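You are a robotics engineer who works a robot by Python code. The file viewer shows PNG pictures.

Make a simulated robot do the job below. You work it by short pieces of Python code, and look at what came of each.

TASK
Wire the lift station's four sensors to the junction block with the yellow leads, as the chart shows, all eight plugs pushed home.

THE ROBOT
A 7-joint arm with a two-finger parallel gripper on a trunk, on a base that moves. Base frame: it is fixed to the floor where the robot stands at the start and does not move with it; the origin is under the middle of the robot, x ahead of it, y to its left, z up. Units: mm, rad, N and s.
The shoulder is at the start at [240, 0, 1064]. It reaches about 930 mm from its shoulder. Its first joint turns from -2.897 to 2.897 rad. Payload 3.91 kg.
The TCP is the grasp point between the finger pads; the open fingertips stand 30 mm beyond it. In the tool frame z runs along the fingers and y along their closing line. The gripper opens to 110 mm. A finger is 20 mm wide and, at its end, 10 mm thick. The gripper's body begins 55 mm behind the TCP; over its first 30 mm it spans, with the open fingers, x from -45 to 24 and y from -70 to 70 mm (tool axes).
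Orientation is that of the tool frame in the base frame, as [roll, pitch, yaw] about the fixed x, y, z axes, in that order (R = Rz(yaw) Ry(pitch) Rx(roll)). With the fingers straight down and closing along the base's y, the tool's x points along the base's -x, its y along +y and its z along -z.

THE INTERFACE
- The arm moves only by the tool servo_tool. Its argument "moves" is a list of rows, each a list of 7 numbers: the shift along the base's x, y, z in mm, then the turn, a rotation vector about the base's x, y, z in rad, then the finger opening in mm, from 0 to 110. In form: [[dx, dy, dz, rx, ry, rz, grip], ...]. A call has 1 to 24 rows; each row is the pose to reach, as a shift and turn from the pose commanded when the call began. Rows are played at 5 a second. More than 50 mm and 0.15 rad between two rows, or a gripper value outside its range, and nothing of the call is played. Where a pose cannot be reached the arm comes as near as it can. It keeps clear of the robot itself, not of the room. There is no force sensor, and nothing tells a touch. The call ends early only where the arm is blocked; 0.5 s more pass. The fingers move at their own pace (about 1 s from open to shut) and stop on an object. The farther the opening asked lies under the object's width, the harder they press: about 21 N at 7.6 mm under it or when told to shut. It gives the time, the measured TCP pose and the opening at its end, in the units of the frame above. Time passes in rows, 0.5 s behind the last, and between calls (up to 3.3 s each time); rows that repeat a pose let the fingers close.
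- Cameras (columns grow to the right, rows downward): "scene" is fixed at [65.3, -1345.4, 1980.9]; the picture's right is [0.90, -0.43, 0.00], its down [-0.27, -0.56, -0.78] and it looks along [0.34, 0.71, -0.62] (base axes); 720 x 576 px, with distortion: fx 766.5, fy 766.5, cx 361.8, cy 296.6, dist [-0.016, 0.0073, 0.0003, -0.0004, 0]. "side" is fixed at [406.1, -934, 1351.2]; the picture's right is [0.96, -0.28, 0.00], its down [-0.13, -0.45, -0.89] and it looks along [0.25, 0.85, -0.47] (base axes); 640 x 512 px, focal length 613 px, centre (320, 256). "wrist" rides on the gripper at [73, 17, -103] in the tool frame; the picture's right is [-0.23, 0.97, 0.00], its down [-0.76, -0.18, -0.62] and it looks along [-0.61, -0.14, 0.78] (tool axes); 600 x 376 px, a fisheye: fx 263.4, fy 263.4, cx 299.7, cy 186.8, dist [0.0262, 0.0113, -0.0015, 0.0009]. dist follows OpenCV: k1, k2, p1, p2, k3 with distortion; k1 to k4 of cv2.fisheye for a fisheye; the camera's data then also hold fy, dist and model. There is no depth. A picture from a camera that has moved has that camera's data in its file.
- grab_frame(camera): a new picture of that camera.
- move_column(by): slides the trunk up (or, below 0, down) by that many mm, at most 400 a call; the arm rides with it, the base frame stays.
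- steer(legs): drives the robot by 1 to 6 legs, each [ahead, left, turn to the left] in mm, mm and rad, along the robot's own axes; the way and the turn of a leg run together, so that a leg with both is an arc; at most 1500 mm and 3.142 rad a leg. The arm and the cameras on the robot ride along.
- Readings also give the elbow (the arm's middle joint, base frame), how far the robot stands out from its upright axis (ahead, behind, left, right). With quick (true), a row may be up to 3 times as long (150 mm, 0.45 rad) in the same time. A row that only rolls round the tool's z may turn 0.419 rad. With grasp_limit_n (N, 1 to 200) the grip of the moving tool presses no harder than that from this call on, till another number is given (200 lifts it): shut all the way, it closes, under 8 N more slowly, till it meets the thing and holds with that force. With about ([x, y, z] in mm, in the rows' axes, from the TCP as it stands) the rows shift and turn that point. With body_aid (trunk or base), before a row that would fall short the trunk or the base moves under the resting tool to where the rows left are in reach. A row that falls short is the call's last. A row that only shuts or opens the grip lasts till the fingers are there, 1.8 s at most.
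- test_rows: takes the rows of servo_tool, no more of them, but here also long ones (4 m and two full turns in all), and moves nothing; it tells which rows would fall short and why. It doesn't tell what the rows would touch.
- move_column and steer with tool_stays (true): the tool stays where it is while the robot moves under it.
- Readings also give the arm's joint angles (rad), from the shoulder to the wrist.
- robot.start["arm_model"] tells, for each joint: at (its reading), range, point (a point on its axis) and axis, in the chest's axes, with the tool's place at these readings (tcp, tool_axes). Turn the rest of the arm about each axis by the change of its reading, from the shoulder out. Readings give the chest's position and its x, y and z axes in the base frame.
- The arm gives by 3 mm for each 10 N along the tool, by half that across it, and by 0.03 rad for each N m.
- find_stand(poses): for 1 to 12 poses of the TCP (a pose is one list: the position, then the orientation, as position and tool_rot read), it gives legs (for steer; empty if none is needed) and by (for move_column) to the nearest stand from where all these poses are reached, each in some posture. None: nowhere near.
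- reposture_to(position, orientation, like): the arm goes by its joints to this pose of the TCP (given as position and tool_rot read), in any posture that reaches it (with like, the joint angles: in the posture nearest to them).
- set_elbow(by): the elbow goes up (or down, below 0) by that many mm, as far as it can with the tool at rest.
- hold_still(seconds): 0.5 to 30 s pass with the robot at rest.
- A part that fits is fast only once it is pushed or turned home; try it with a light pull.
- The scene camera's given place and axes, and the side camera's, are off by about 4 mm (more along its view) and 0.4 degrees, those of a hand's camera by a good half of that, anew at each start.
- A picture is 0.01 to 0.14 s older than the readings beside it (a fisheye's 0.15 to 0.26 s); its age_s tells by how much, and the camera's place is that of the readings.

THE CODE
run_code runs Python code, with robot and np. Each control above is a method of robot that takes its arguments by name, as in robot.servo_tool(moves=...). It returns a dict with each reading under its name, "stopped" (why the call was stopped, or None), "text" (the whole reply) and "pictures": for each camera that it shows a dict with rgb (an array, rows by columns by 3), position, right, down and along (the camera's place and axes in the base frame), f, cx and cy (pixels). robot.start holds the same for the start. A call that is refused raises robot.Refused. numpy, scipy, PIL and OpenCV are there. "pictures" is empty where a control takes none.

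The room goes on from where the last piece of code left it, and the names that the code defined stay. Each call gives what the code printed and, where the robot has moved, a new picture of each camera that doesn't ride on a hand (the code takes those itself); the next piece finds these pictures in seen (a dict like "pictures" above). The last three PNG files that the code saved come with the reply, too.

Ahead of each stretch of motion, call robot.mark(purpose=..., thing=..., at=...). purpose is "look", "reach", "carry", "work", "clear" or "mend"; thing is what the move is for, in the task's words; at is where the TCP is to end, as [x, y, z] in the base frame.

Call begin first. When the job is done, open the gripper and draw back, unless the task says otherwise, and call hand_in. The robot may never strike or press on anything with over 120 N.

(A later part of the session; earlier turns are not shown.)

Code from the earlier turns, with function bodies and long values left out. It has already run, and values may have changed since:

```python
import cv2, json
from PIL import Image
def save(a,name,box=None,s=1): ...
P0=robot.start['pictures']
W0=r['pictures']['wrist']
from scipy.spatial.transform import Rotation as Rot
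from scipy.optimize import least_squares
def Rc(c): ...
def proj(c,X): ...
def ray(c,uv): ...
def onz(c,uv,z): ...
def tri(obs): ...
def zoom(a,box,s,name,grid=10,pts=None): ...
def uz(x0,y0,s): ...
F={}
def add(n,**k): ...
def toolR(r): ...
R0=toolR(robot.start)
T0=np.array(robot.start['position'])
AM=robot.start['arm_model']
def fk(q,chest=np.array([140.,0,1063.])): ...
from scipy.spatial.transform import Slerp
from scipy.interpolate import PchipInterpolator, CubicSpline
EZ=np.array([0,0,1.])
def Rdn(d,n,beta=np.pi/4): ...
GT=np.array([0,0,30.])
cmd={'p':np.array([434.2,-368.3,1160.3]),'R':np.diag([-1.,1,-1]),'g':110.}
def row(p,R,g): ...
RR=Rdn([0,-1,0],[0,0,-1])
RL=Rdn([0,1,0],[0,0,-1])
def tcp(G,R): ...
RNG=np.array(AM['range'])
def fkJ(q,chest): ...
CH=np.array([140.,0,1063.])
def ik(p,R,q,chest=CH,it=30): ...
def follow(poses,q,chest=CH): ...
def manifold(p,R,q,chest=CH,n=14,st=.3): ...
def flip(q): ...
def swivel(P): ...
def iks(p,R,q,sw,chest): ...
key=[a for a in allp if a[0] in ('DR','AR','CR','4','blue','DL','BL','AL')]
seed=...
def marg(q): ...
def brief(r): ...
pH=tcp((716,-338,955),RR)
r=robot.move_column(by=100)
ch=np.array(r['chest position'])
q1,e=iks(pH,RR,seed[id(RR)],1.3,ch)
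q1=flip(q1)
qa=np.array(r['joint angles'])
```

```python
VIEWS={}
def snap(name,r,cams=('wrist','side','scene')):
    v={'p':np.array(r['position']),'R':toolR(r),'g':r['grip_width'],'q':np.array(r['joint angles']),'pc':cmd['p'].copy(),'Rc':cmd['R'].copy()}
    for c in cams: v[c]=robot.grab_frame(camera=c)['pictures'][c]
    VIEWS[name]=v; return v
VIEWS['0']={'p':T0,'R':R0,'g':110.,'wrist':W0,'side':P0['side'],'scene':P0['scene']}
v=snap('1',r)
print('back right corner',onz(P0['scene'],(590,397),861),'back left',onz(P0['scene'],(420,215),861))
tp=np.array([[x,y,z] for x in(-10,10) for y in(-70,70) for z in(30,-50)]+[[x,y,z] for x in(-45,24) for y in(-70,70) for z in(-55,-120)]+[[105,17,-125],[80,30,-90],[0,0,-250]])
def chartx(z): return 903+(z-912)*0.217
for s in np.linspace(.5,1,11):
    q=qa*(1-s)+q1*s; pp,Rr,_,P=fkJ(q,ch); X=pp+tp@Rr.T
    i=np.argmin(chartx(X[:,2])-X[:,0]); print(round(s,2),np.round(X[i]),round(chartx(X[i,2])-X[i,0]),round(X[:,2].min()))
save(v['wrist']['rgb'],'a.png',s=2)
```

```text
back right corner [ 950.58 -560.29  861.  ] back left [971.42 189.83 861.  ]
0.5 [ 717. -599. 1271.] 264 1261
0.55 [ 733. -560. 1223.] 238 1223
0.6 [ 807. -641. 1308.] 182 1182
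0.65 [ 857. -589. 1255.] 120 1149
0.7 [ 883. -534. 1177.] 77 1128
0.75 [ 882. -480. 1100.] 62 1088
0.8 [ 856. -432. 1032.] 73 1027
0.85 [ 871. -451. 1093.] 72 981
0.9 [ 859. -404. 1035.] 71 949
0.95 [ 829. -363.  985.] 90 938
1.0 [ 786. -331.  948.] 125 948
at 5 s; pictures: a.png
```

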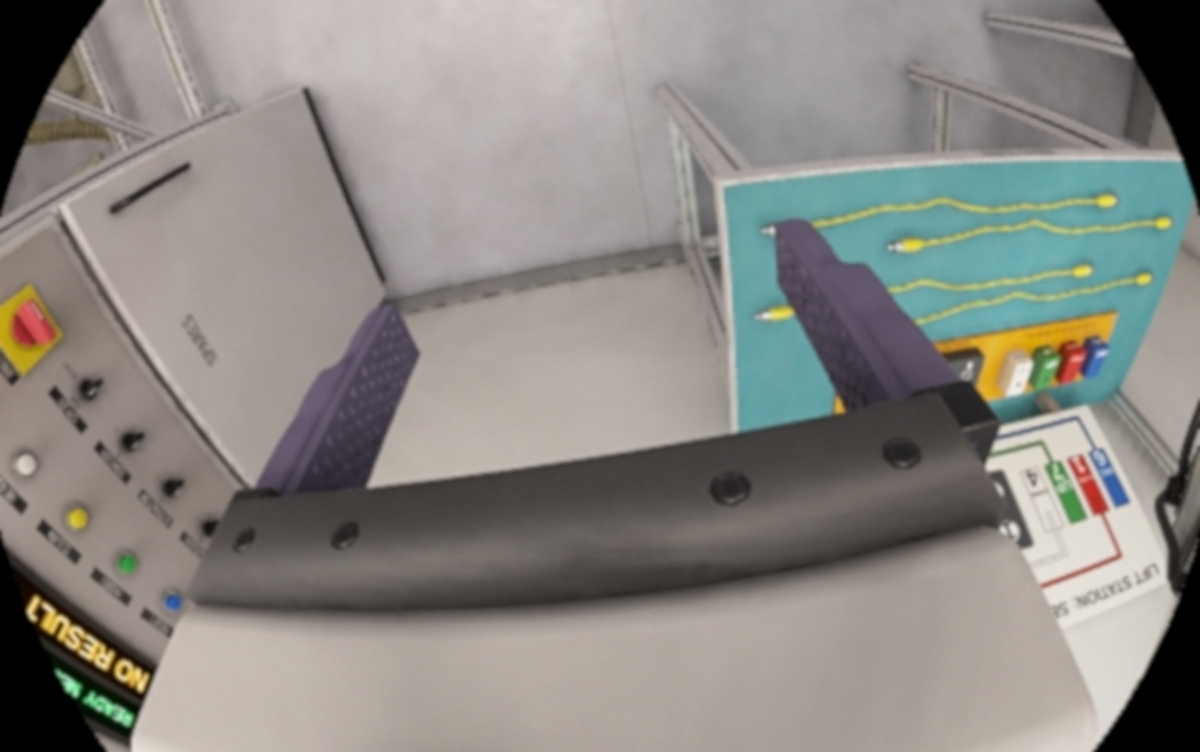

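```python
pH=tcp((655,-325,975),RR)
q1,e=iks(pH,RR,seed[id(RR)],1.3,ch); q1=flip(q1); print(q1,e)
mx=0
for s in np.linspace(0,1,21):
    q=qa*(1-s)+q1*s; pp,Rr,_,P=fkJ(q,ch); X=pp+tp@Rr.T; mx=max(mx,X[:,0].max())
print('max x',mx)
robot.mark(purpose='reach',thing="plug of the first yellow lead",at=[float(v) for v in pH])
try:
    r=robot.reposture_to(position=[float(v) for v in pH],orientation=[float(v) for v in Rot.from_matrix(RR).as_euler('xyz')],like=[float(v) for v in q1])
    print(r['text'])
    cmd.update(p=pH.copy(),R=RR.copy())
    v=snap('2',r); save(v['wrist']['rgb'],'a.png',s=2.5)
    print(pH, Rot.from_matrix(v['R']@RR.T).as_rotvec())
except robot.Refused as ex: print('refused',ex)
```

```text
[-1.18  1.77  1.77  1.93 -2.44 -0.9  -1.93] 0.0001759977913134684
max x 837.4619272177769
t: 10.3
position: [653.9, -305.0, 995.5]
tool_rot: [-3.139, -0.786, -1.574]
grip_width: 110.0
joint angles: [-1.185, 1.719, 1.735, 1.929, -2.382, -0.925, -1.97]
elbow: [365.9, 50.8, 1210.7]
trunk travel left (down, up): [-679.0, 4.0]
robot x, y, heading: [-43.2, -270.5, 0.001]
stands out: [765.0, 340.0, 391.0, 340.0]
chest position: [100.1, -269.5, 1162.8]
chest axes: [[1.0, 0.0015, 0.0], [-0.0015, 1.0, -0.0001], [0.0, 0.0001, 1.0]]
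[ 655.   -303.79  996.21] [-0. -0. -0.]
at 10 s; pictures: scene, side, a.png
```

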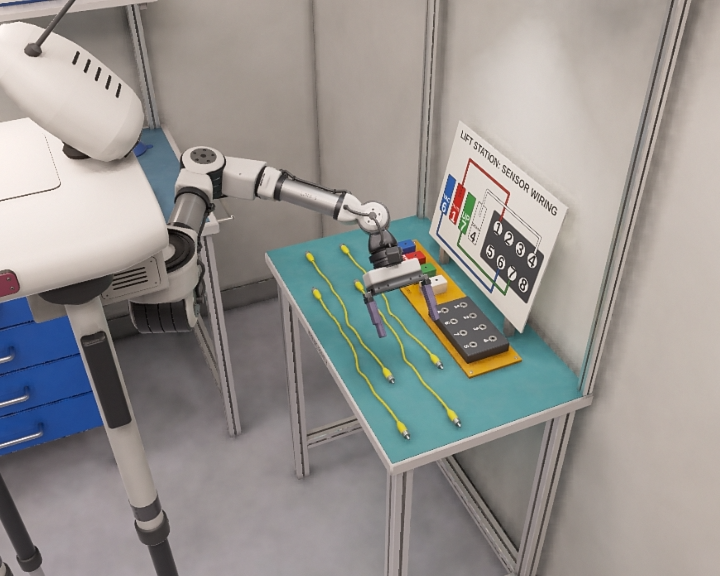

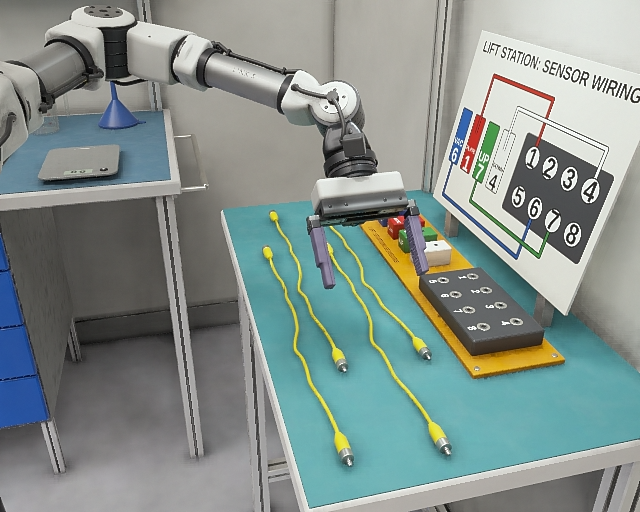

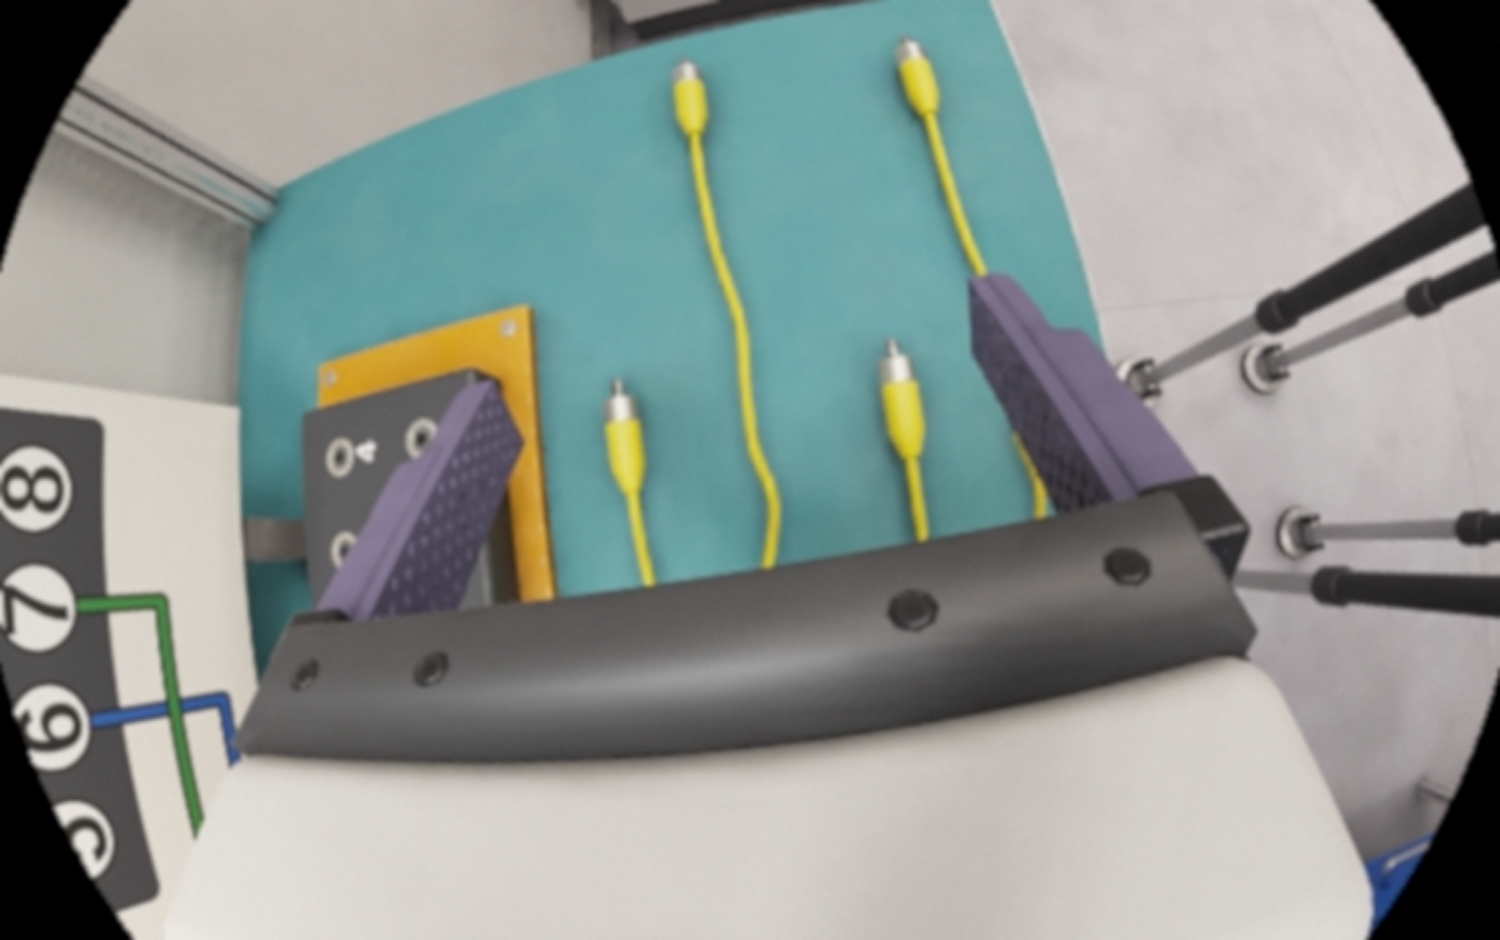

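```python
def avg(cam,n=6):
    L=[robot.grab_frame(camera=cam)['pictures'][cam] for i in range(n)]
    c=dict(L[-1]); c['rgb']=np.clip(np.mean([l['rgb'].astype(float) for l in L],0)+.5,0,255).astype(np.uint8); return c
v=VIEWS['2']
for c in ('wrist','side','scene'): v[c]=avg(c)
zoom(v['wrist']['rgb'],(90,110,280,280),7,'a.png')
zoom(v['wrist']['rgb'],(260,5,440,200),6,'b.png')
b1=zoom(v['side']['rgb'],(300,200,440,300),9,None); b2=zoom(v['scene']['rgb'],(355,270,460,345),12,None)
Image.fromarray(np.vstack([b1,b2])).save('c.png')
```

```text
at 10 s; pictures: a.png, b.png, c.png
```

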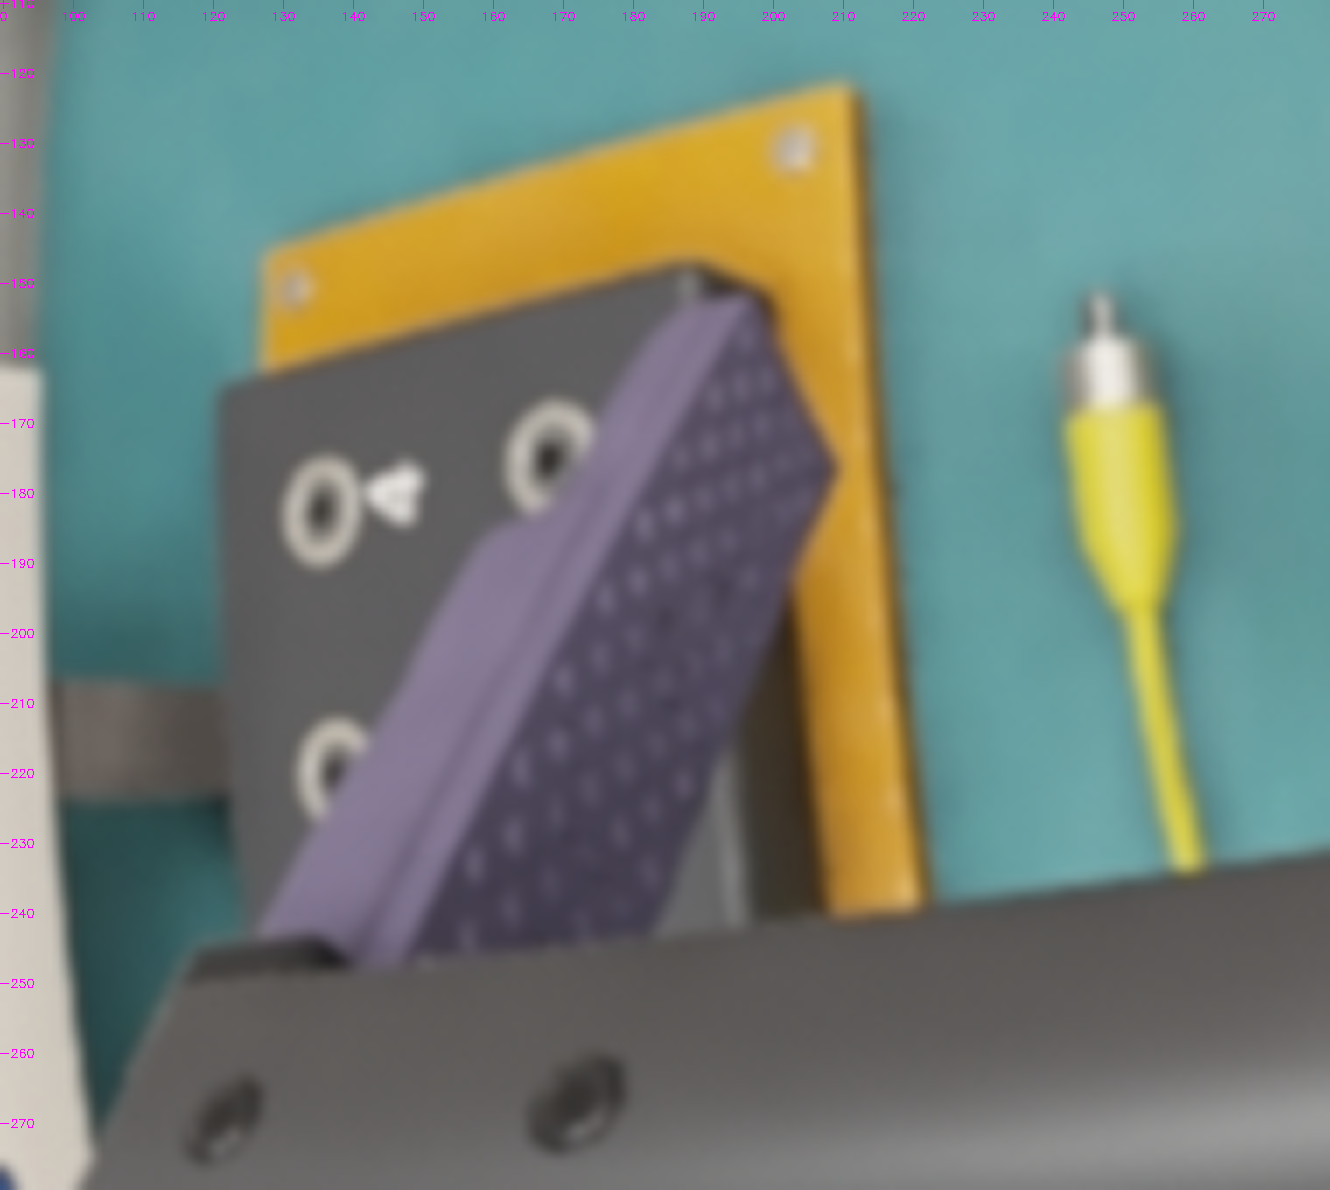

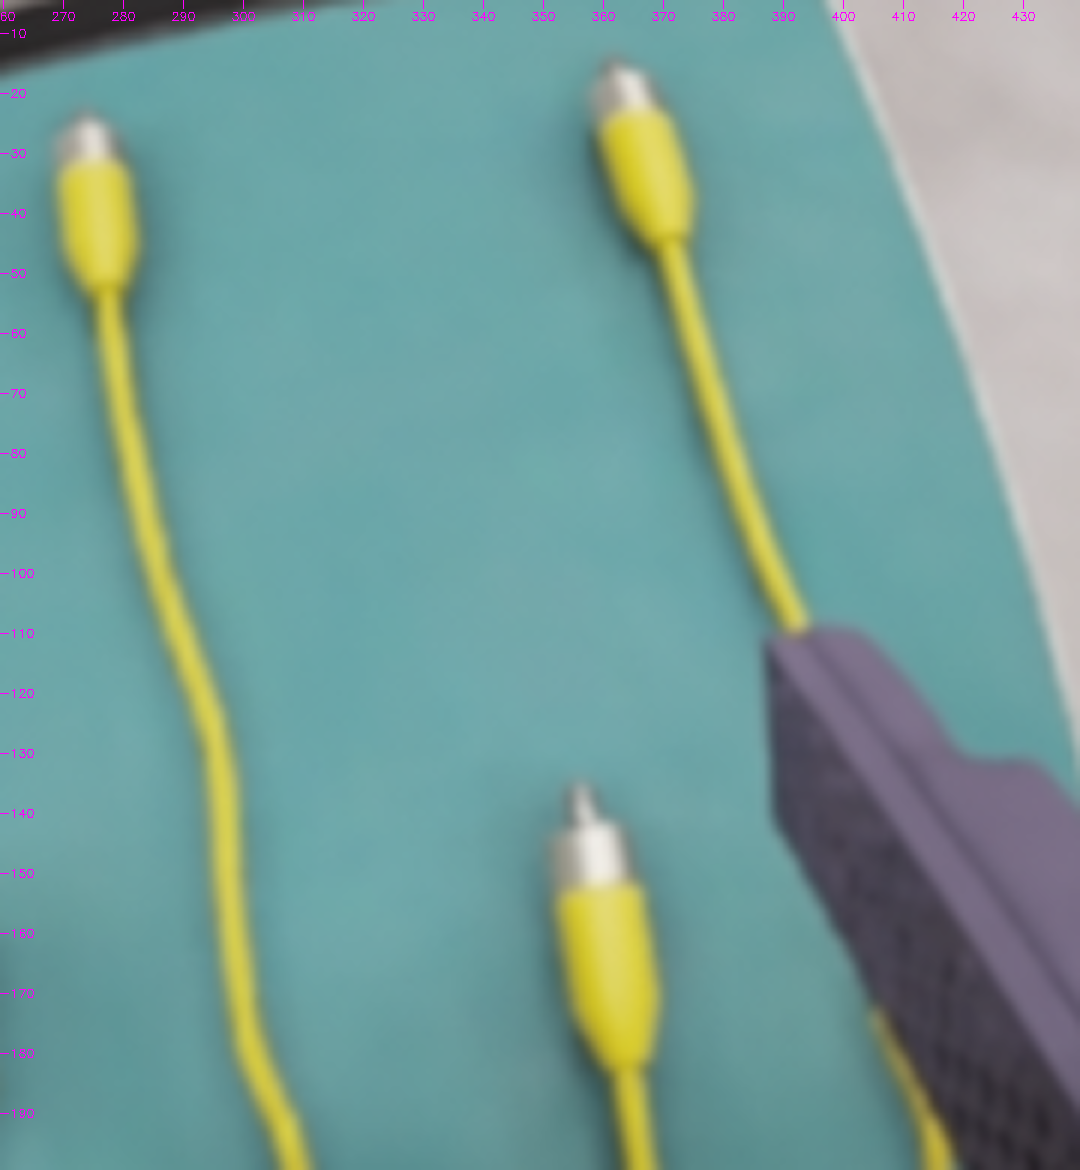

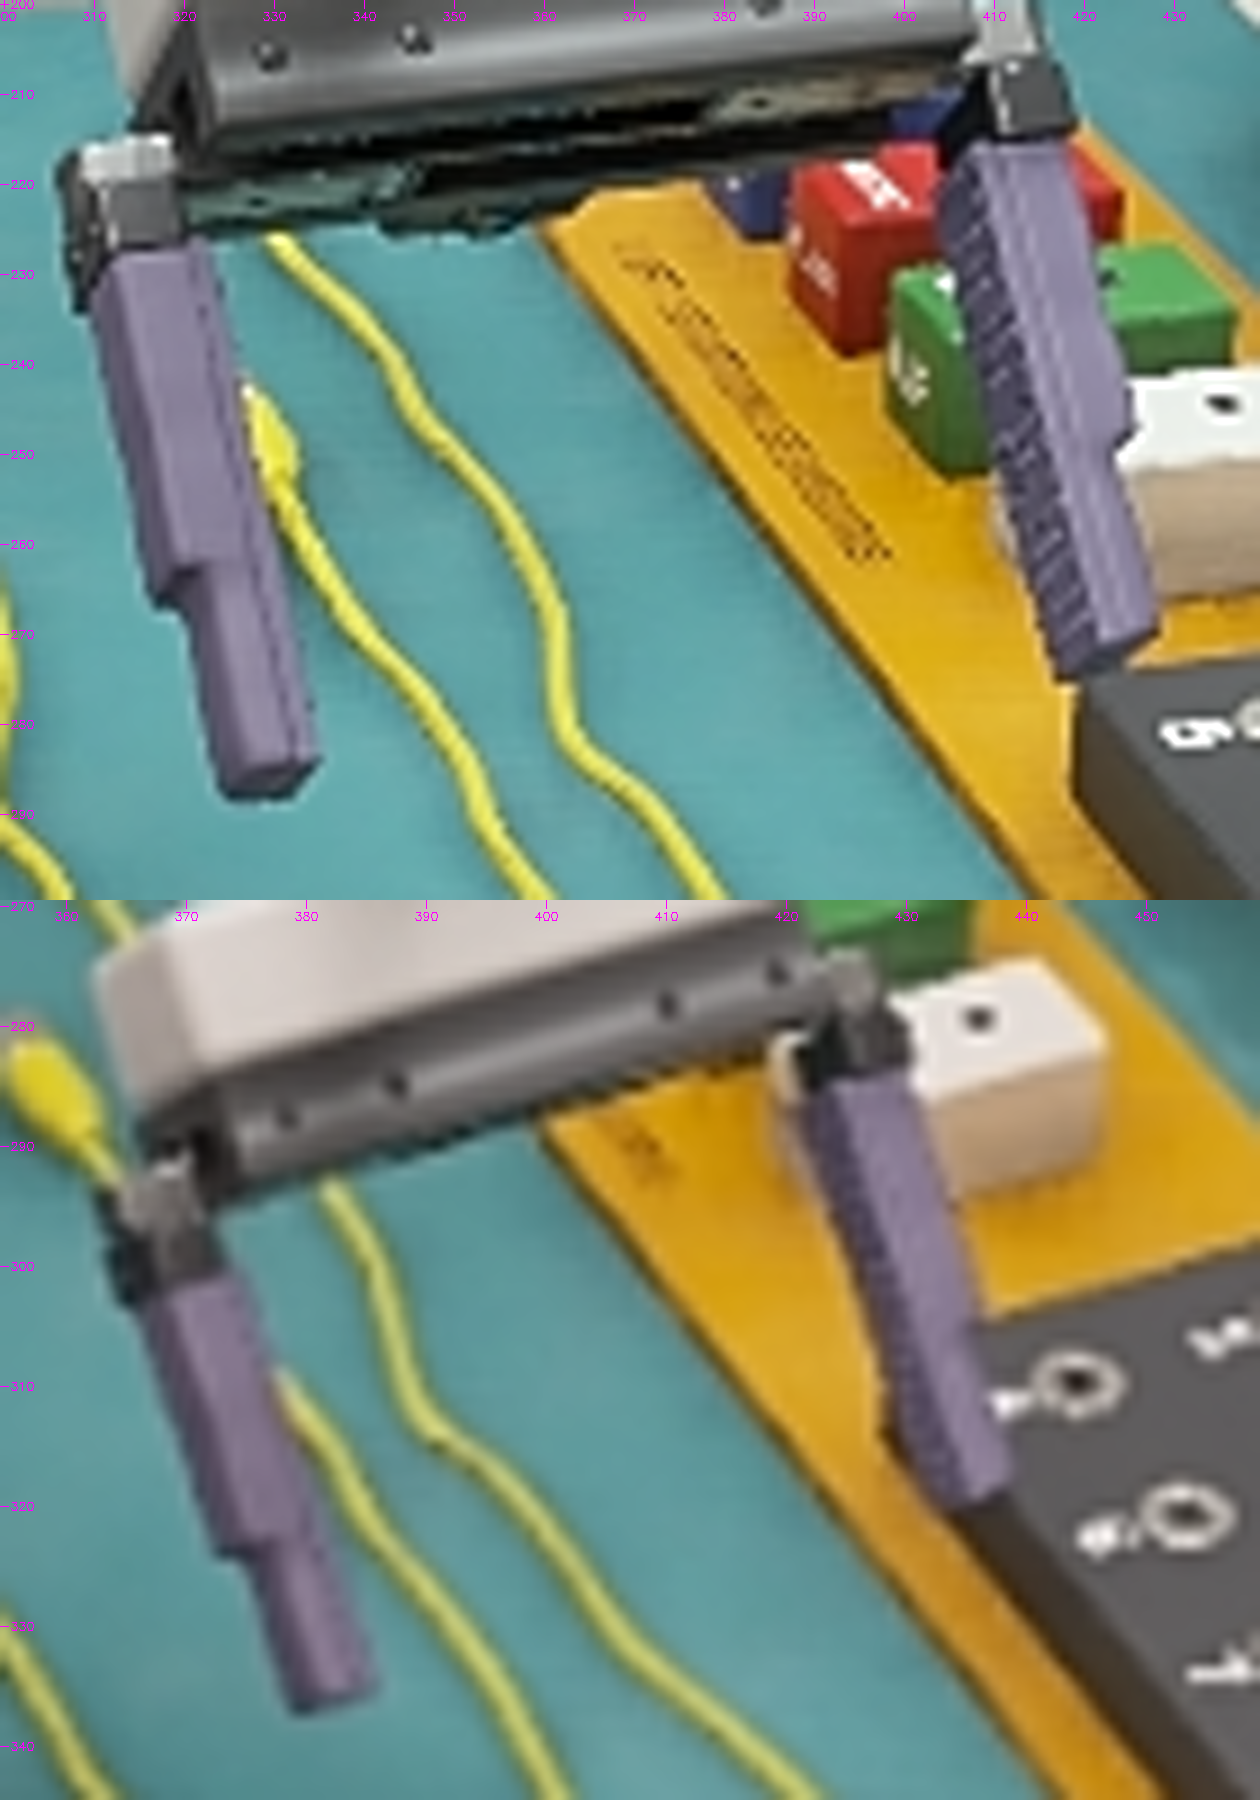

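```python
np.set_printoptions(precision=3,suppress=True,linewidth=160)
for k,v in VIEWS.items():
    c=v['wrist']; print(k,v['R'].T@(c['position']-v['p']), (Rc(c)@v['R']).ravel())
v=VIEWS['2']; print('vs cmd',cmd['R'].T@(v['wrist']['position']-cmd['p']),(Rc(v['wrist'])@cmd['R']).ravel())
print([robot.grab_frame(camera='wrist')['pictures']['wrist']['position'] for i in range(3)])
for k,v in VIEWS.items():
    if k=='0': pp,Rr=fkJ(np.array(robot.start['joint angles']),np.array(robot.start['chest position']))[:2]
    else: pp,Rr=fkJ(v['q'],ch)[:2]
    print(k,pp,v['p'])
zoom(VIEWS['1']['wrist']['rgb'],(350,70,600,240),5,'a.png')
zoom(VIEWS['2']['wrist']['rgb'],(340,200,500,280),7,'b.png')
b1=zoom(VIEWS['2']['side']['rgb'],(300,170,440,220),9,None); b2=zoom(VIEWS['1']['side']['rgb'],(70,190,210,290),9,None)
Image.fromarray(np.vstack([b1,b2])).save('c.png')
```

```text
0 [  72.089   17.983 -100.583] [-0.228  0.974 -0.    -0.763 -0.179 -0.621 -0.605 -0.142  0.784]
1 [  74.353   17.132 -102.985] [-0.229  0.973  0.001 -0.763 -0.179 -0.621 -0.604 -0.144  0.784]
2 [  72.366   16.203 -103.058] [-0.228  0.974  0.001 -0.762 -0.178 -0.622 -0.606 -0.142  0.783]
vs cmd [  72.62    17.5   -101.734] [-0.23   0.973  0.001 -0.762 -0.179 -0.622 -0.605 -0.144  0.783]
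[array([ 637.5, -283.2, 1119.5]), array([ 637.5, -283.2, 1119.5]), array([ 637.5, -283.2, 1119.5])]
0 [ 434.453 -368.909 1160.287] [ 434.  -368.5 1161.5]
1 [ 395.085 -637.984 1260.889] [ 395.9 -638.5 1259.7]
2 [ 654.969 -304.654  995.437] [ 653.9 -305.   995.5]
at 10 s; pictures: a.png, b.png, c.png
```

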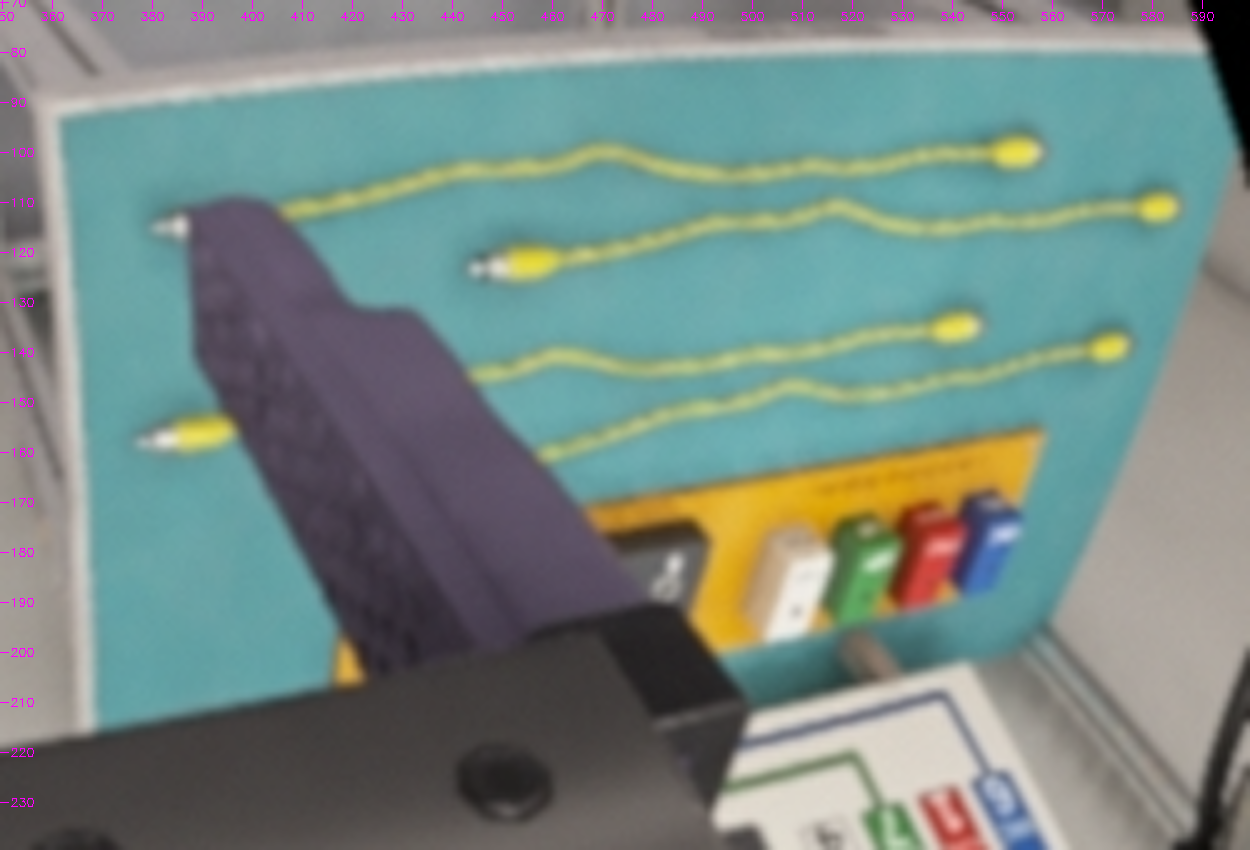

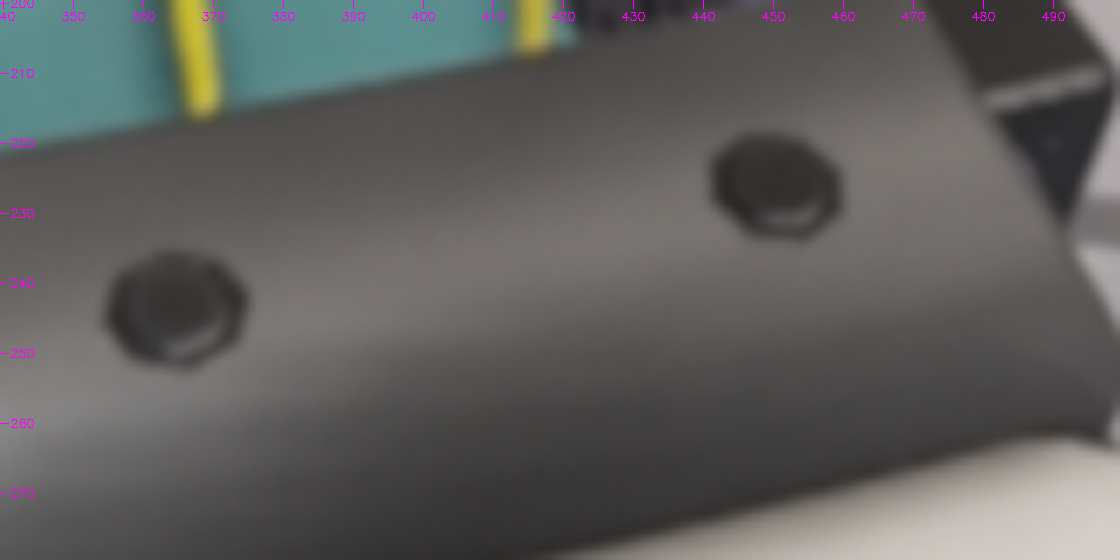

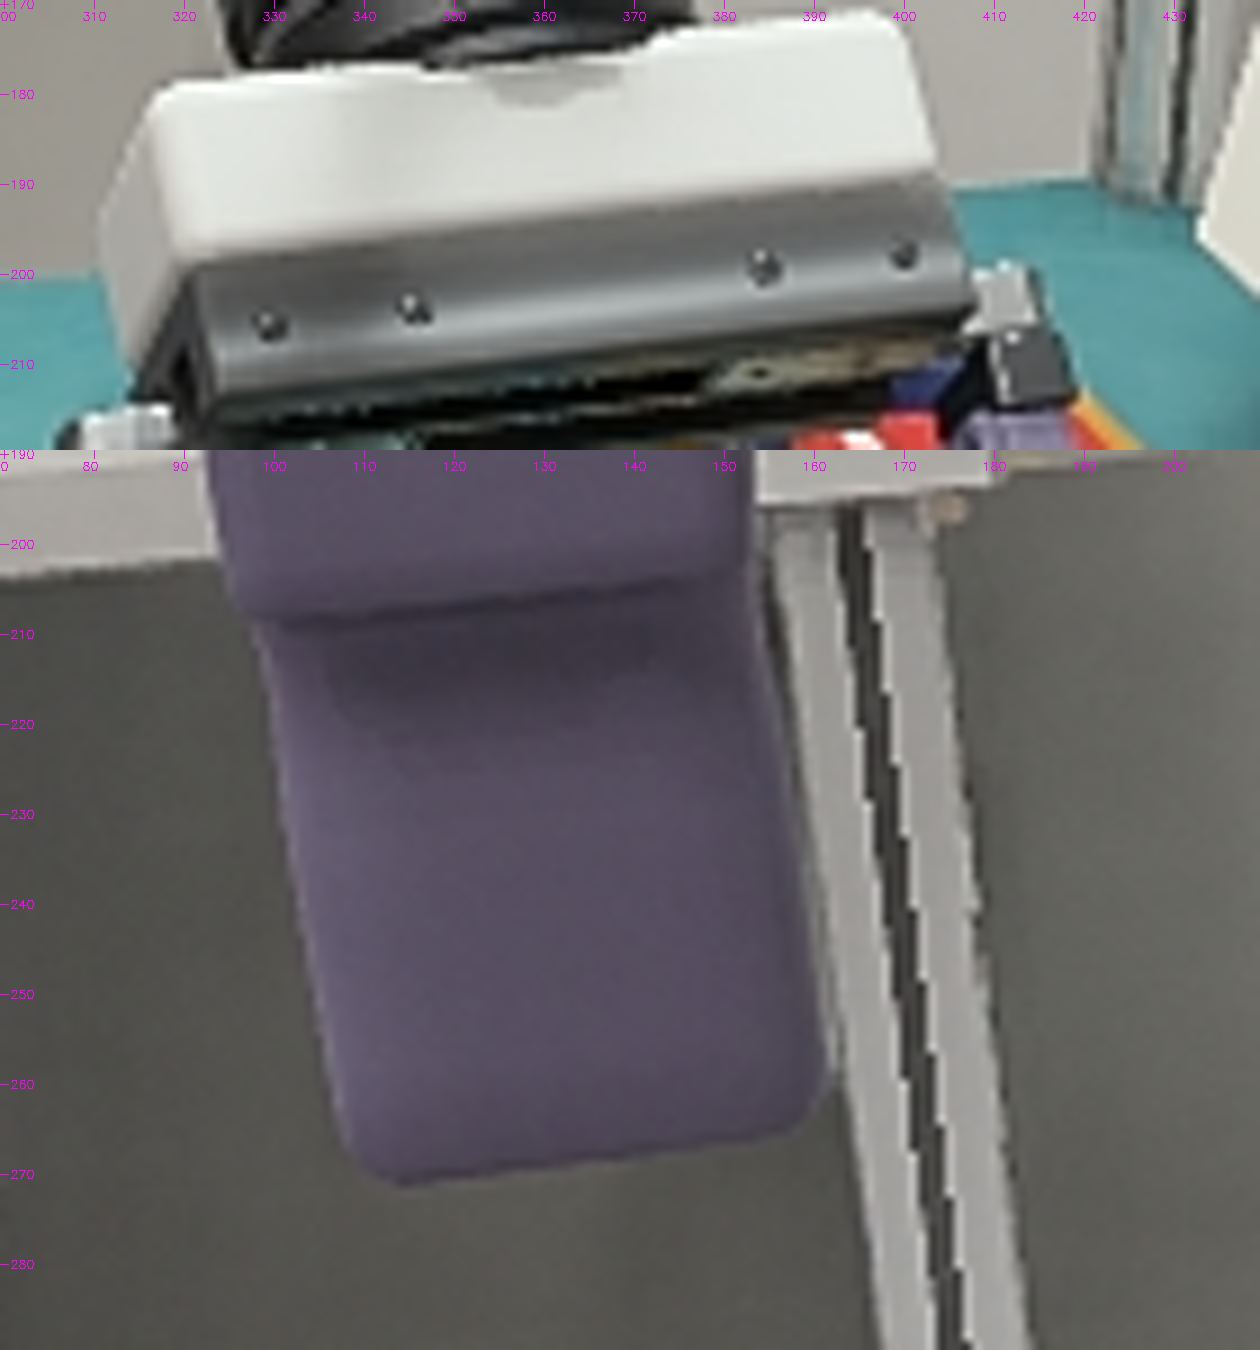

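```python
MW_p=np.array([72.9,17.1,-102.6]); M=np.mean([Rc(v['wrist'])@v['R'] for v in VIEWS.values()],0); u_,_,vt_=np.linalg.svd(M); MW_R=u_@vt_
def bestpose(v):
    c=v['wrist']; Rw=MW_R.T@Rc(c); Rw=Rw.T   # tool->base from the picture
    Rw=Rc(c).T@MW_R
    Rs=[v['R'],Rw]; 
    Rm=Rot.from_matrix(Rs).mean().as_matrix()
    ps=[v['p'],c['position']-Rm@MW_p]
    return np.mean(ps,0),Rm
OBS=[]  # (view, cam, name, uv, sigma)
def ob(view,cam,name,uv,s=.4): OBS.append((view,cam,name,np.array(uv,float),s))
for n,f in F.items():
    if n.endswith('_mid') or n in('tFR',): continue
    s=.8 if ('_t' in n or n.startswith('ch') or n.startswith('t') or n.endswith('L') or n=='gl2') else .3
    for k,uv in f.items(): ob('0','wrist' if k=='w0' else k,n,uv,s)
a=uz(90,110,7); b=uz(260,5,6)
for n,p,s in [('4',(321,511),.3),('8',(549,459),.3),('s3',(794,150),.3),('s4',(295,288),.3),('DR_tip',(1100,290),.8),('DR_tail',(1143,608),.8)]: ob('2','wrist',n,a(*p),s)
ob('2','wrist','BR_tip',b(580,781),.8); ob('2','wrist','BR_tail',b(630,1068),.8); ob('2','wrist','CR_tail',b(107,284),1); ob('2','wrist','AR_tail',b(671,237),1)
ob('2','wrist','chBR',a(44,370),.8)
w1=uz(350,70,5)
for n,p in [('AR_tip',(152,229)),('BR_tip',(469,270)),('CR_tip',(136,443)),('BR_tail',(559,260)),('white',(797,608)),('5',(666,588)),('AL_tail',(993,154)),('CL_tail',(932,331)),('BL_tail',(1138,208)),('DL_tail',(1091,350)),('chBL',(969,663))]: ob('1','wrist',n,w1(*p),.6)
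# tool features (names begin with T)
ob('2','wrist','Tsc1',a(224,1120)); ob('2','wrist','Tsc2',a(577,1103)); q=uz(340,200,7); ob('2','wrist','Tsc3',q(176,308)); ob('2','wrist','Tsc4',q(777,186))
q=uz(300,170,9)
for n,p in [('Tsc4',(270,325)),('Tsc3',(414,309)),('Tsc2',(764,267)),('Tsc1',(904,255))]: ob('2','side',n,q(*p),.3)
q=uz(355,270,12)
for n,p in [('Tsc4',(287,216)),('Tsc3',(397,185)),('Tsc2',(668,104)),('Tsc1',(777,73))]: ob('2','scene',n,q(*p),.3)
# finger inner tip corners: F<side><corner>, side m: tool -y, p: tool +y ; corner u: tool +x, l: tool -x
ob('2','wrist','Fmu',a(762,292),.7); ob('2','wrist','Fml',a(840,468),.7); ob('2','wrist','Fpu',b(762,638),.7); ob('2','wrist','Fpl',b(774,824),.7)
q=uz(300,200,9); ob('2','side','Fpu',q(322,756),.6); ob('2','side','Fpl',q(293,797),.6); ob('2','side','Fmu',q(1097,650),.6); ob('2','side','Fml',q(1058,684),.6)
TP0={'Tsc1':[23,-45,-62],'Tsc2':[23,-25,-62],'Tsc3':[23,25,-62],'Tsc4':[23,45,-62]}
for k in ('0','1','2'): VIEWS[k]['pb'],VIEWS[k]['Rb']=bestpose(VIEWS[k])
def camobj(base,pos,R): 
    c={k:x for k,x in base.items() if k!='rgb'}; c.update(position=pos,right=R[0],down=R[1],along=R[2]); return c
CAL={'wrist':np.zeros(6),'side':np.zeros(6),'scene':np.zeros(6),'fin':np.array([10.,0,30.])}; PT={}; DV={}
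def getcam(cam,p=None,R=None,cal=None):
    d=(cal or CAL)[cam]; dR=Rot.from_rotvec(d[3:]).as_matrix()
    if cam=='wrist': return camobj(W0,p+R@(MW_p+d[:3]),dR@MW_R@R.T)
    b=P0[cam]; return camobj(b,b['position']+d[:3],dR@Rc(b))
def vpose(k,dv=None):
    v=VIEWS[k]; d=(dv if dv is not None else DV).get(k,np.zeros(6)); return v['pb']+d[:3],Rot.from_rotvec(d[3:]).as_matrix()@v['Rb']
def vcam(k,cam): return getcam(cam,*vpose(k))
def BA(verbose=True):
    names=sorted({o[2] for o in OBS if o[2][0]!='F'}); views=sorted({o[0] for o in OBS})
    for n in names:
        if n not in PT: PT[n]=np.array(TP0[n],float) if n in TP0 else tri([(vcam(o[0],o[1]),o[3]) for o in OBS if o[2]==n])[0]
    x0=np.r_[CAL['wrist'],CAL['side'],CAL['scene'],CAL['fin'],np.concatenate([DV.get(k,np.zeros(6)) for k in views]),np.concatenate([PT[n] for n in names])]
    groups={}
    for o in OBS: groups.setdefault((o[0],o[1]),[]).append(o)
    def un(x):
        cal={'wrist':x[:6],'side':x[6:12],'scene':x[12:18],'fin':x[18:21]}
        dv={k:x[21+6*i:27+6*i] for i,k in enumerate(views)}; o=21+6*len(views)
        return cal,dv,{n:x[o+3*i:o+3*i+3] for i,n in enumerate(names)}
    def res(x,full=False):
        cal,dv,pt=un(x); out=[]; info=[]
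        for (k,cam),L in groups.items():
            p,R=vpose(k,dv); c=getcam(cam,p,R,cal); X=[]
            for o in L:
                n=o[2]
                if n[0]=='F': X.append(p+R@np.array([cal['fin'][0]*(1 if n[2]=='u' else -1),(VIEWS[k]['g']/2+cal['fin'][1])*(1 if n[1]=='p' else -1),cal['fin'][2]]))
                elif n[0]=='T': X.append(p+R@pt[n])
                else: X.append(pt[n])
            e=proj(c,X)-np.array([o[3] for o in L]); out.append((e/np.array([o[4] for o in L])[:,None]).ravel())
            if full: info+=[(k,cam,o[2],ee,o[4]) for o,ee in zip(L,e)]
        if full: return info
        out+=[cal['wrist']/np.r_[[2.]*3,[.004]*3],cal['side']/np.r_[[4.]*3,[.006]*3],cal['scene']/np.r_[[4.]*3,[.006]*3],(cal['fin']-[10,0,30])/[.7,.7,.7]]
        out+=[d/np.r_[[.5]*3,[.0012]*3] for d in dv.values()]
        # level tops, and symmetric screws
        zb=np.array([pt[n][2] for n in '12345678']); zs=np.array([pt[n][2] for n in('blue','red','green','white')]); zc=np.array([pt[n][2] for n in('s1','s2','s3','s4')])
        out+=[(zb-zb.mean())/.1,(zs-zs.mean())/.1,(zc-zc.mean())/.2]
        zt=np.array([pt[n][2] for n in names if n.endswith('_tip') or n.endswith('_tail')]); out.append((zt-zt.mean())/.7)
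        out.append(np.r_[(pt['Tsc1']-pt['Tsc4']*[1,-1,1]),(pt['Tsc2']-pt['Tsc3']*[1,-1,1]),(pt['Tsc1']-pt['Tsc2'])[[0,2]]]/.2)
        return np.concatenate(out)
    s=least_squares(res,x0,loss='soft_l1',f_scale=2,x_scale='jac',max_nfev=30)
    cal,dv,pt=un(s.x); CAL.update(cal); DV.update(dv); PT.update(pt)
    sd=un(np.sqrt(np.diag(np.linalg.pinv(s.jac.T@s.jac))))
    if verbose:
        print('cost',s.cost,len(s.fun))
        for k in cal: print(k,cal[k]*([1,1,1,1e3,1e3,1e3] if k!='fin' else 1),'+-',sd[0][k]*([1,1,1,1e3,1e3,1e3] if k!='fin' else 1))
        for k in dv: print('view',k,dv[k]*[1,1,1,1e3,1e3,1e3])
        for n in names: print(n,np.round(pt[n],1),np.round(sd[2][n],1))
        for i in res(s.x,True):
            if np.abs(i[3]).max()>2*i[4]: print('  big',i)
BA()
```

```text
cost 19.145985960498635 323
wrist [-1.899  4.264  1.257  3.379 -2.734 -0.236] +- [0.428 0.187 0.826 1.804 1.251 1.378]
side [ 0.557  1.257 -1.132  0.088 -0.015  1.173] +- [1.498 1.426 1.629 1.539 1.869 1.576]
scene [-0.17  -3.137 -0.083 -2.329  2.344 -0.134] +- [2.864 2.748 3.12  1.74  1.802 1.901]
fin [ 9.688  0.727 29.59 ] +- [0.229 0.26  0.647]
view 0 [ 0.035 -0.298 -0.043 -0.635 -0.083 -0.654]
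view 1 [-0.013  0.174  0.088  0.473 -0.099  0.278]
view 2 [-0.028  0.142 -0.026  0.145  0.292  0.028]
1 [ 850.3 -223.   893.6] [1.  1.1 0.9]
2 [ 849.1 -264.8  893.6] [1.  1.1 0.9]
3 [ 847.8 -307.1  893.6] [1.  1.  0.9]
4 [ 846.6 -349.   893.6] [0.9 0.7 0.9]
5 [ 802.  -221.8  893.6] [0.9 1.1 0.9]
6 [ 801.  -263.6  893.6] [0.9 1.  0.9]
7 [ 799.7 -305.7  893.6] [0.9 1.  0.9]
8 [ 798.6 -347.6  893.6] [0.8 0.7 0.9]
AL_tail [578.1 -31.6 868. ] [1.2 2.  1.1]
AR_tail [ 564.5 -454.4  868.1] [0.8 0.9 1. ]
AR_tip [ 562.9 -501.5  867.9] [0.9 0.9 1.1]
BL_tail [620.  113.3 868. ] [1.5 2.6 1.1]
BR_tail [ 607.1 -306.9  868. ] [0.8 0.8 1. ]
BR_tip [ 605.5 -354.3  868. ] [0.7 0.8 1. ]
CL_tail [680.8 -46.  868. ] [1.4 1.9 1.1]
CR_tail [ 668.7 -468.9  868.1] [0.9 1.  1. ]
CR_tip [ 667.4 -515.4  868. ] [1.  1.  1.1]
DL_tail [713.3 107.1 868. ] [1.6 2.5 1.1]
DR_tail [ 717.  -313.1  867.9] [0.9 0.9 1.1]
DR_tip [ 717.1 -360.5  868.1] [0.9 0.9 1. ]
Tsc1 [ 23.2 -46.  -64.7] [0.4 0.3 0.8]
Tsc2 [ 23.2 -25.3 -64.7] [0.4 0.2 0.8]
Tsc3 [ 23.3  25.3 -64.7] [0.4 0.2 0.8]
Tsc4 [ 23.3  46.  -64.7] [0.4 0.2 0.8]
blue [842.8  44.6 898.9] [1.7 2.8 1.6]
blueL [ 904.  -247.7  927.7] [6.  8.1 5.8]
chBL [910.5  44.9 910.4] [4.5 7.1 4.2]
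chBR [ 896.  -380.2  913.2] [1.4 1.1 1.3]
chTL [ 971.5   40.7 1206.7] [4.  6.3 2.2]
gl2 [915.2 -80.9 950.6] [5.4 8.5 5. ]
green [839.8 -66.1 898.9] [1.6 2.5 1.6]
greenL [ 907.3 -292.4  951.3] [5.9 7.4 5.4]
red [841.  -11.1 898.9] [1.6 2.7 1.6]
s1 [779.1  83.9 867.9] [1.2 1.7 0.9]
s2 [889.5  78.4 868. ] [1.5 1.9 0.9]
s3 [ 766.  -395.6  867.9] [0.8 0.7 0.9]
s4 [ 875.8 -399.1  868. ] [1.  0.8 0.9]
tFL [533.2 209.6 861.5] [2.3 8.8 4.9]
white [ 838.  -120.9  898.9] [1.5 2.3 1.6]
at 10 s; pictures: none, as the robot has not moved
```

```python
from scipy.ndimage import map_coordinates, gaussian_filter
def rect(c,img,O,ex,ey,xr,yr,s=10):
    xs=np.arange(xr[0],xr[1],1/s); ys=np.arange(yr[0],yr[1],1/s); Xg,Yg=np.meshgrid(xs,ys)
    X=np.array(O,float)+Xg.reshape(-1,1)*np.array(ex,float)+Yg.reshape(-1,1)*np.array(ey,float)
    uv=proj(c,X).astype(np.float32).reshape(len(ys),len(xs),2)
    b=cv2.remap(img,uv[...,0],uv[...,1],cv2.INTER_CUBIC).copy()
    st=5 if s>=7 else (10 if s>=3.5 else 50)
    for x in range(int(np.ceil(xr[0]/st)*st),int(xr[1]),st):
        X=int((x-xr[0])*s); cv2.line(b,(X,0),(X,8),(255,0,255),1); cv2.putText(b,str(x),(X-8,20),0,.4,(255,0,255),1)
    for y in range(int(np.ceil(yr[0]/st)*st),int(yr[1]),st):
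        Y=int((y-yr[0])*s); cv2.line(b,(0,Y),(8,Y),(255,0,255),1); cv2.putText(b,str(y),(10,Y+4),0,.4,(255,0,255),1)
    return b
c=vcam('2','wrist'); L=[]
for n in ('DR','BR'):
    u=PT[n+'_tail']-PT[n+'_tip']; u/=np.linalg.norm(u); e=np.cross(u,PT[n+'_tip']-c['position']); e/=np.linalg.norm(e)
    L.append(rect(c,VIEWS['2']['wrist']['rgb'],PT[n+'_tip'],u,e,(-8,62),(-14,14),16))
Image.fromarray(np.vstack(L)).save('a.png')
```

```text
at 10 s; pictures: a.png
```

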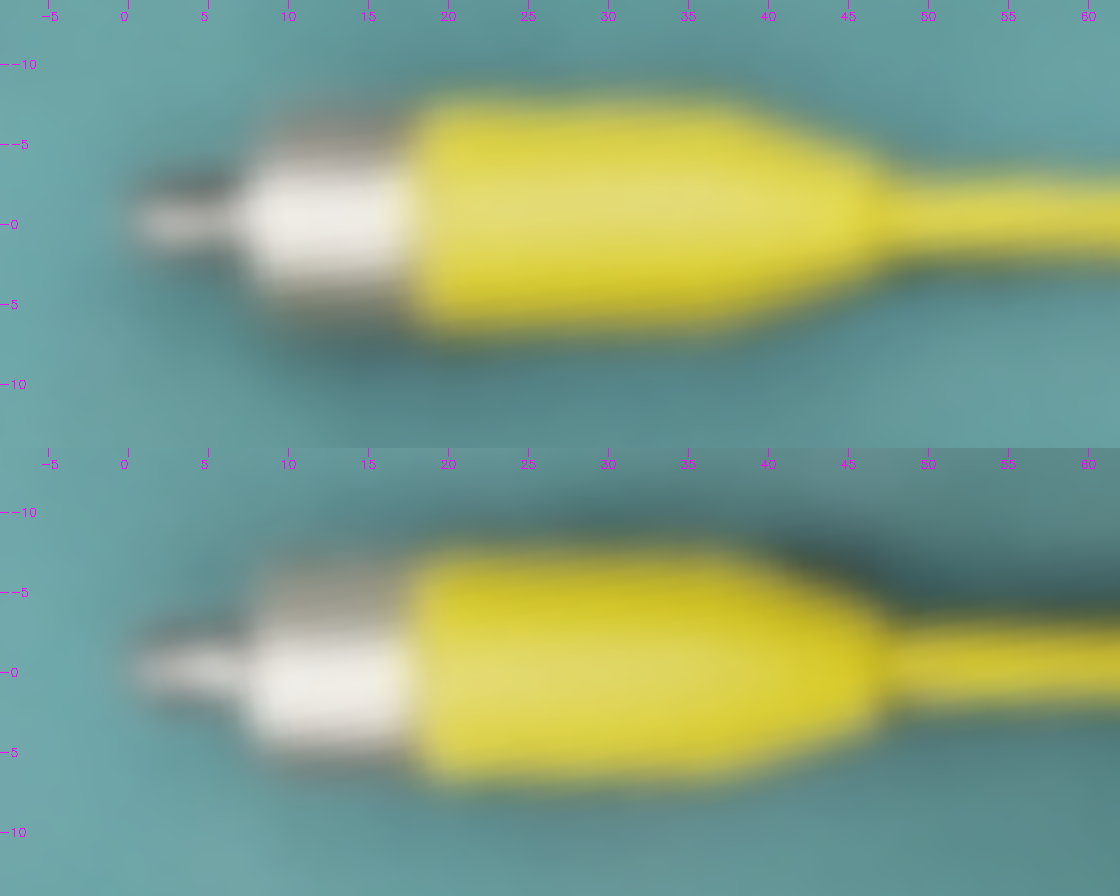

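```python
def Gc(): return cmd['p']+cmd['R']@GT
def plan(wps,v=38.,w=.125,ease=(2.5,3.)):
    """wps: (G,R,grip[,speed in mm per row]); returns poses (tcp,R,grip), one a row, on a smooth path"""
    Gs=[Gc()]+[np.array(x[0],float) for x in wps]; Rs=[cmd['R']]+[x[1] for x in wps]
    u=[0]
    for i,x in enumerate(wps):
        vv=x[3] if len(x)>3 else v
        u.append(u[-1]+max(np.linalg.norm(Gs[i+1]-Gs[i])/vv,Rot.from_matrix(Rs[i+1]@Rs[i].T).magnitude()/w,.05))
    u=np.array(u); U=u[-1]
    Pi=PchipInterpolator(u,np.array(Gs)) if len(u)>2 else (lambda t:Gs[0]+(Gs[1]-Gs[0])*t/U)
    sl=Slerp(u,Rot.from_matrix(Rs))
    N=int(np.ceil(U+(ease[0]+ease[1])/2-.5)); N=max(N,1)
    while True:
        t=np.arange(N)+.5; sp=np.minimum(1,np.minimum((t+.3)/ease[0],(N-t+.3)/ease[1])); uu=np.cumsum(sp)/sp.sum()*U; uu[-1]=U
        out=[]
        for x in uu:
            R=sl(min(x,U)).as_matrix(); i=min(np.searchsorted(u,x-1e-9),len(u)-1)
            out.append((np.array(Pi(x))-R@GT,R,wps[max(i,1)-1][2]))
        pp,Rp=cmd['p'],cmd['R']; ok=True
        for p,R,g in out:
            if np.linalg.norm(p-pp)>48 or Rot.from_matrix(R@Rp.T).magnitude()>.146: ok=False
            pp,Rp=p,R
        if ok: return out
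        N+=1
def test(poses):
    k=int(np.ceil(len(poses)/24)); pp=poses[::-1][::k][::-1]
    return robot.test_rows(moves=[row(*x) for x in pp])['text']
def play(poses,**kw):
    global last
    for i in range(0,len(poses),24):
        ch_=poses[i:i+24]; r=robot.servo_tool(moves=[row(*x) for x in ch_],**kw); last=r
        cmd.update(p=ch_[-1][0].copy(),R=ch_[-1][1].copy(),g=ch_[-1][2])
        if r['stopped'] or 'short' in r['text']: print('!!',r['text']); break
    e=np.array(r['position'])-cmd['p']
    print('t',r['t'],'G',np.round(Gc(),1),'err',np.round(e,1),np.round(Rot.from_matrix(toolR(r)@cmd['R'].T).as_rotvec()*1e3),'grip',r['grip_width'],'q',np.round(r['joint angles'],2),'elbow',np.round(r['elbow']),'trunk',r['trunk travel left (down, up)'])
    return r
def look(name,n=4,cams=('wrist','side','scene')):
    r=last
    v={'p':np.array(r['position']),'R':toolR(r),'g':r['grip_width'],'q':np.array(r['joint angles']),'pc':cmd['p'].copy(),'Rc':cmd['R'].copy()}
    for c in cams: v[c]=avg(c,n)
    v['pb'],v['Rb']=bestpose(v); VIEWS[name]=v; return v
def mark(p,t,G,R): robot.mark(purpose=p,thing=t,at=[float(round(x,1)) for x in tcp(G,R)])
SG=22.; ZG=869.3
d=np.array([0.002,-1,0]); Rg=Rdn(d,-EZ); Gg=PT['DR_tip']-d*SG; Gg[2]=ZG
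ps=plan([(Gg+[-12,12,62],Rg,32,14),(Gg+[0,6,22],Rg,32,16)])
print(len(ps)); 
RI=Rdn([0,0,-1],[1,0,0])
full=[(tcp(G,R),R,32) for G,R in [(Gg,Rg),(Gg+[0,0,50],Rg),((850,-223,935),RI),((850,-223,905),RI),((800,-200,980),RI),((713,130,930),RL),((713,130,869),RL),((713,120,930),RL),((841,-11,940),RI),((841,-11,910),RI),((790,-30,980),RI),((668,-493,930),RR),((668,-493,869),RR)]]
print(test(full))
mark('reach','right plug of the first yellow lead',Gg,Rg)
r=play(ps); v=look('3'); print(v['pb']-cmd['p'])
zoom(v['wrist']['rgb'],(60,0,460,260),3.5,'a.png',grid=20)
```

```text
10
would fall short: row 6, 7, 8, 9 (row 6: joint 7 at its end (1 is at the shoulder); short by 28.0 mm and 0.419 rad; another posture of the arm reaches the last pose; with body_aid the robot looks for a place from which the rows are in reach)
t 12.7 G [ 717.1 -332.5  891.3] err [ 0.2 -0.7 -0.5] [-1. -1. -4.] grip 32.0 q [-1.01  1.55  1.83  1.66 -2.3  -0.93 -1.86] elbow [ 421.   15. 1152.] trunk [-679.0, 4.0]
[-0.086 -0.677 -1.302]
at 13 s; pictures: scene, side, a.png
```

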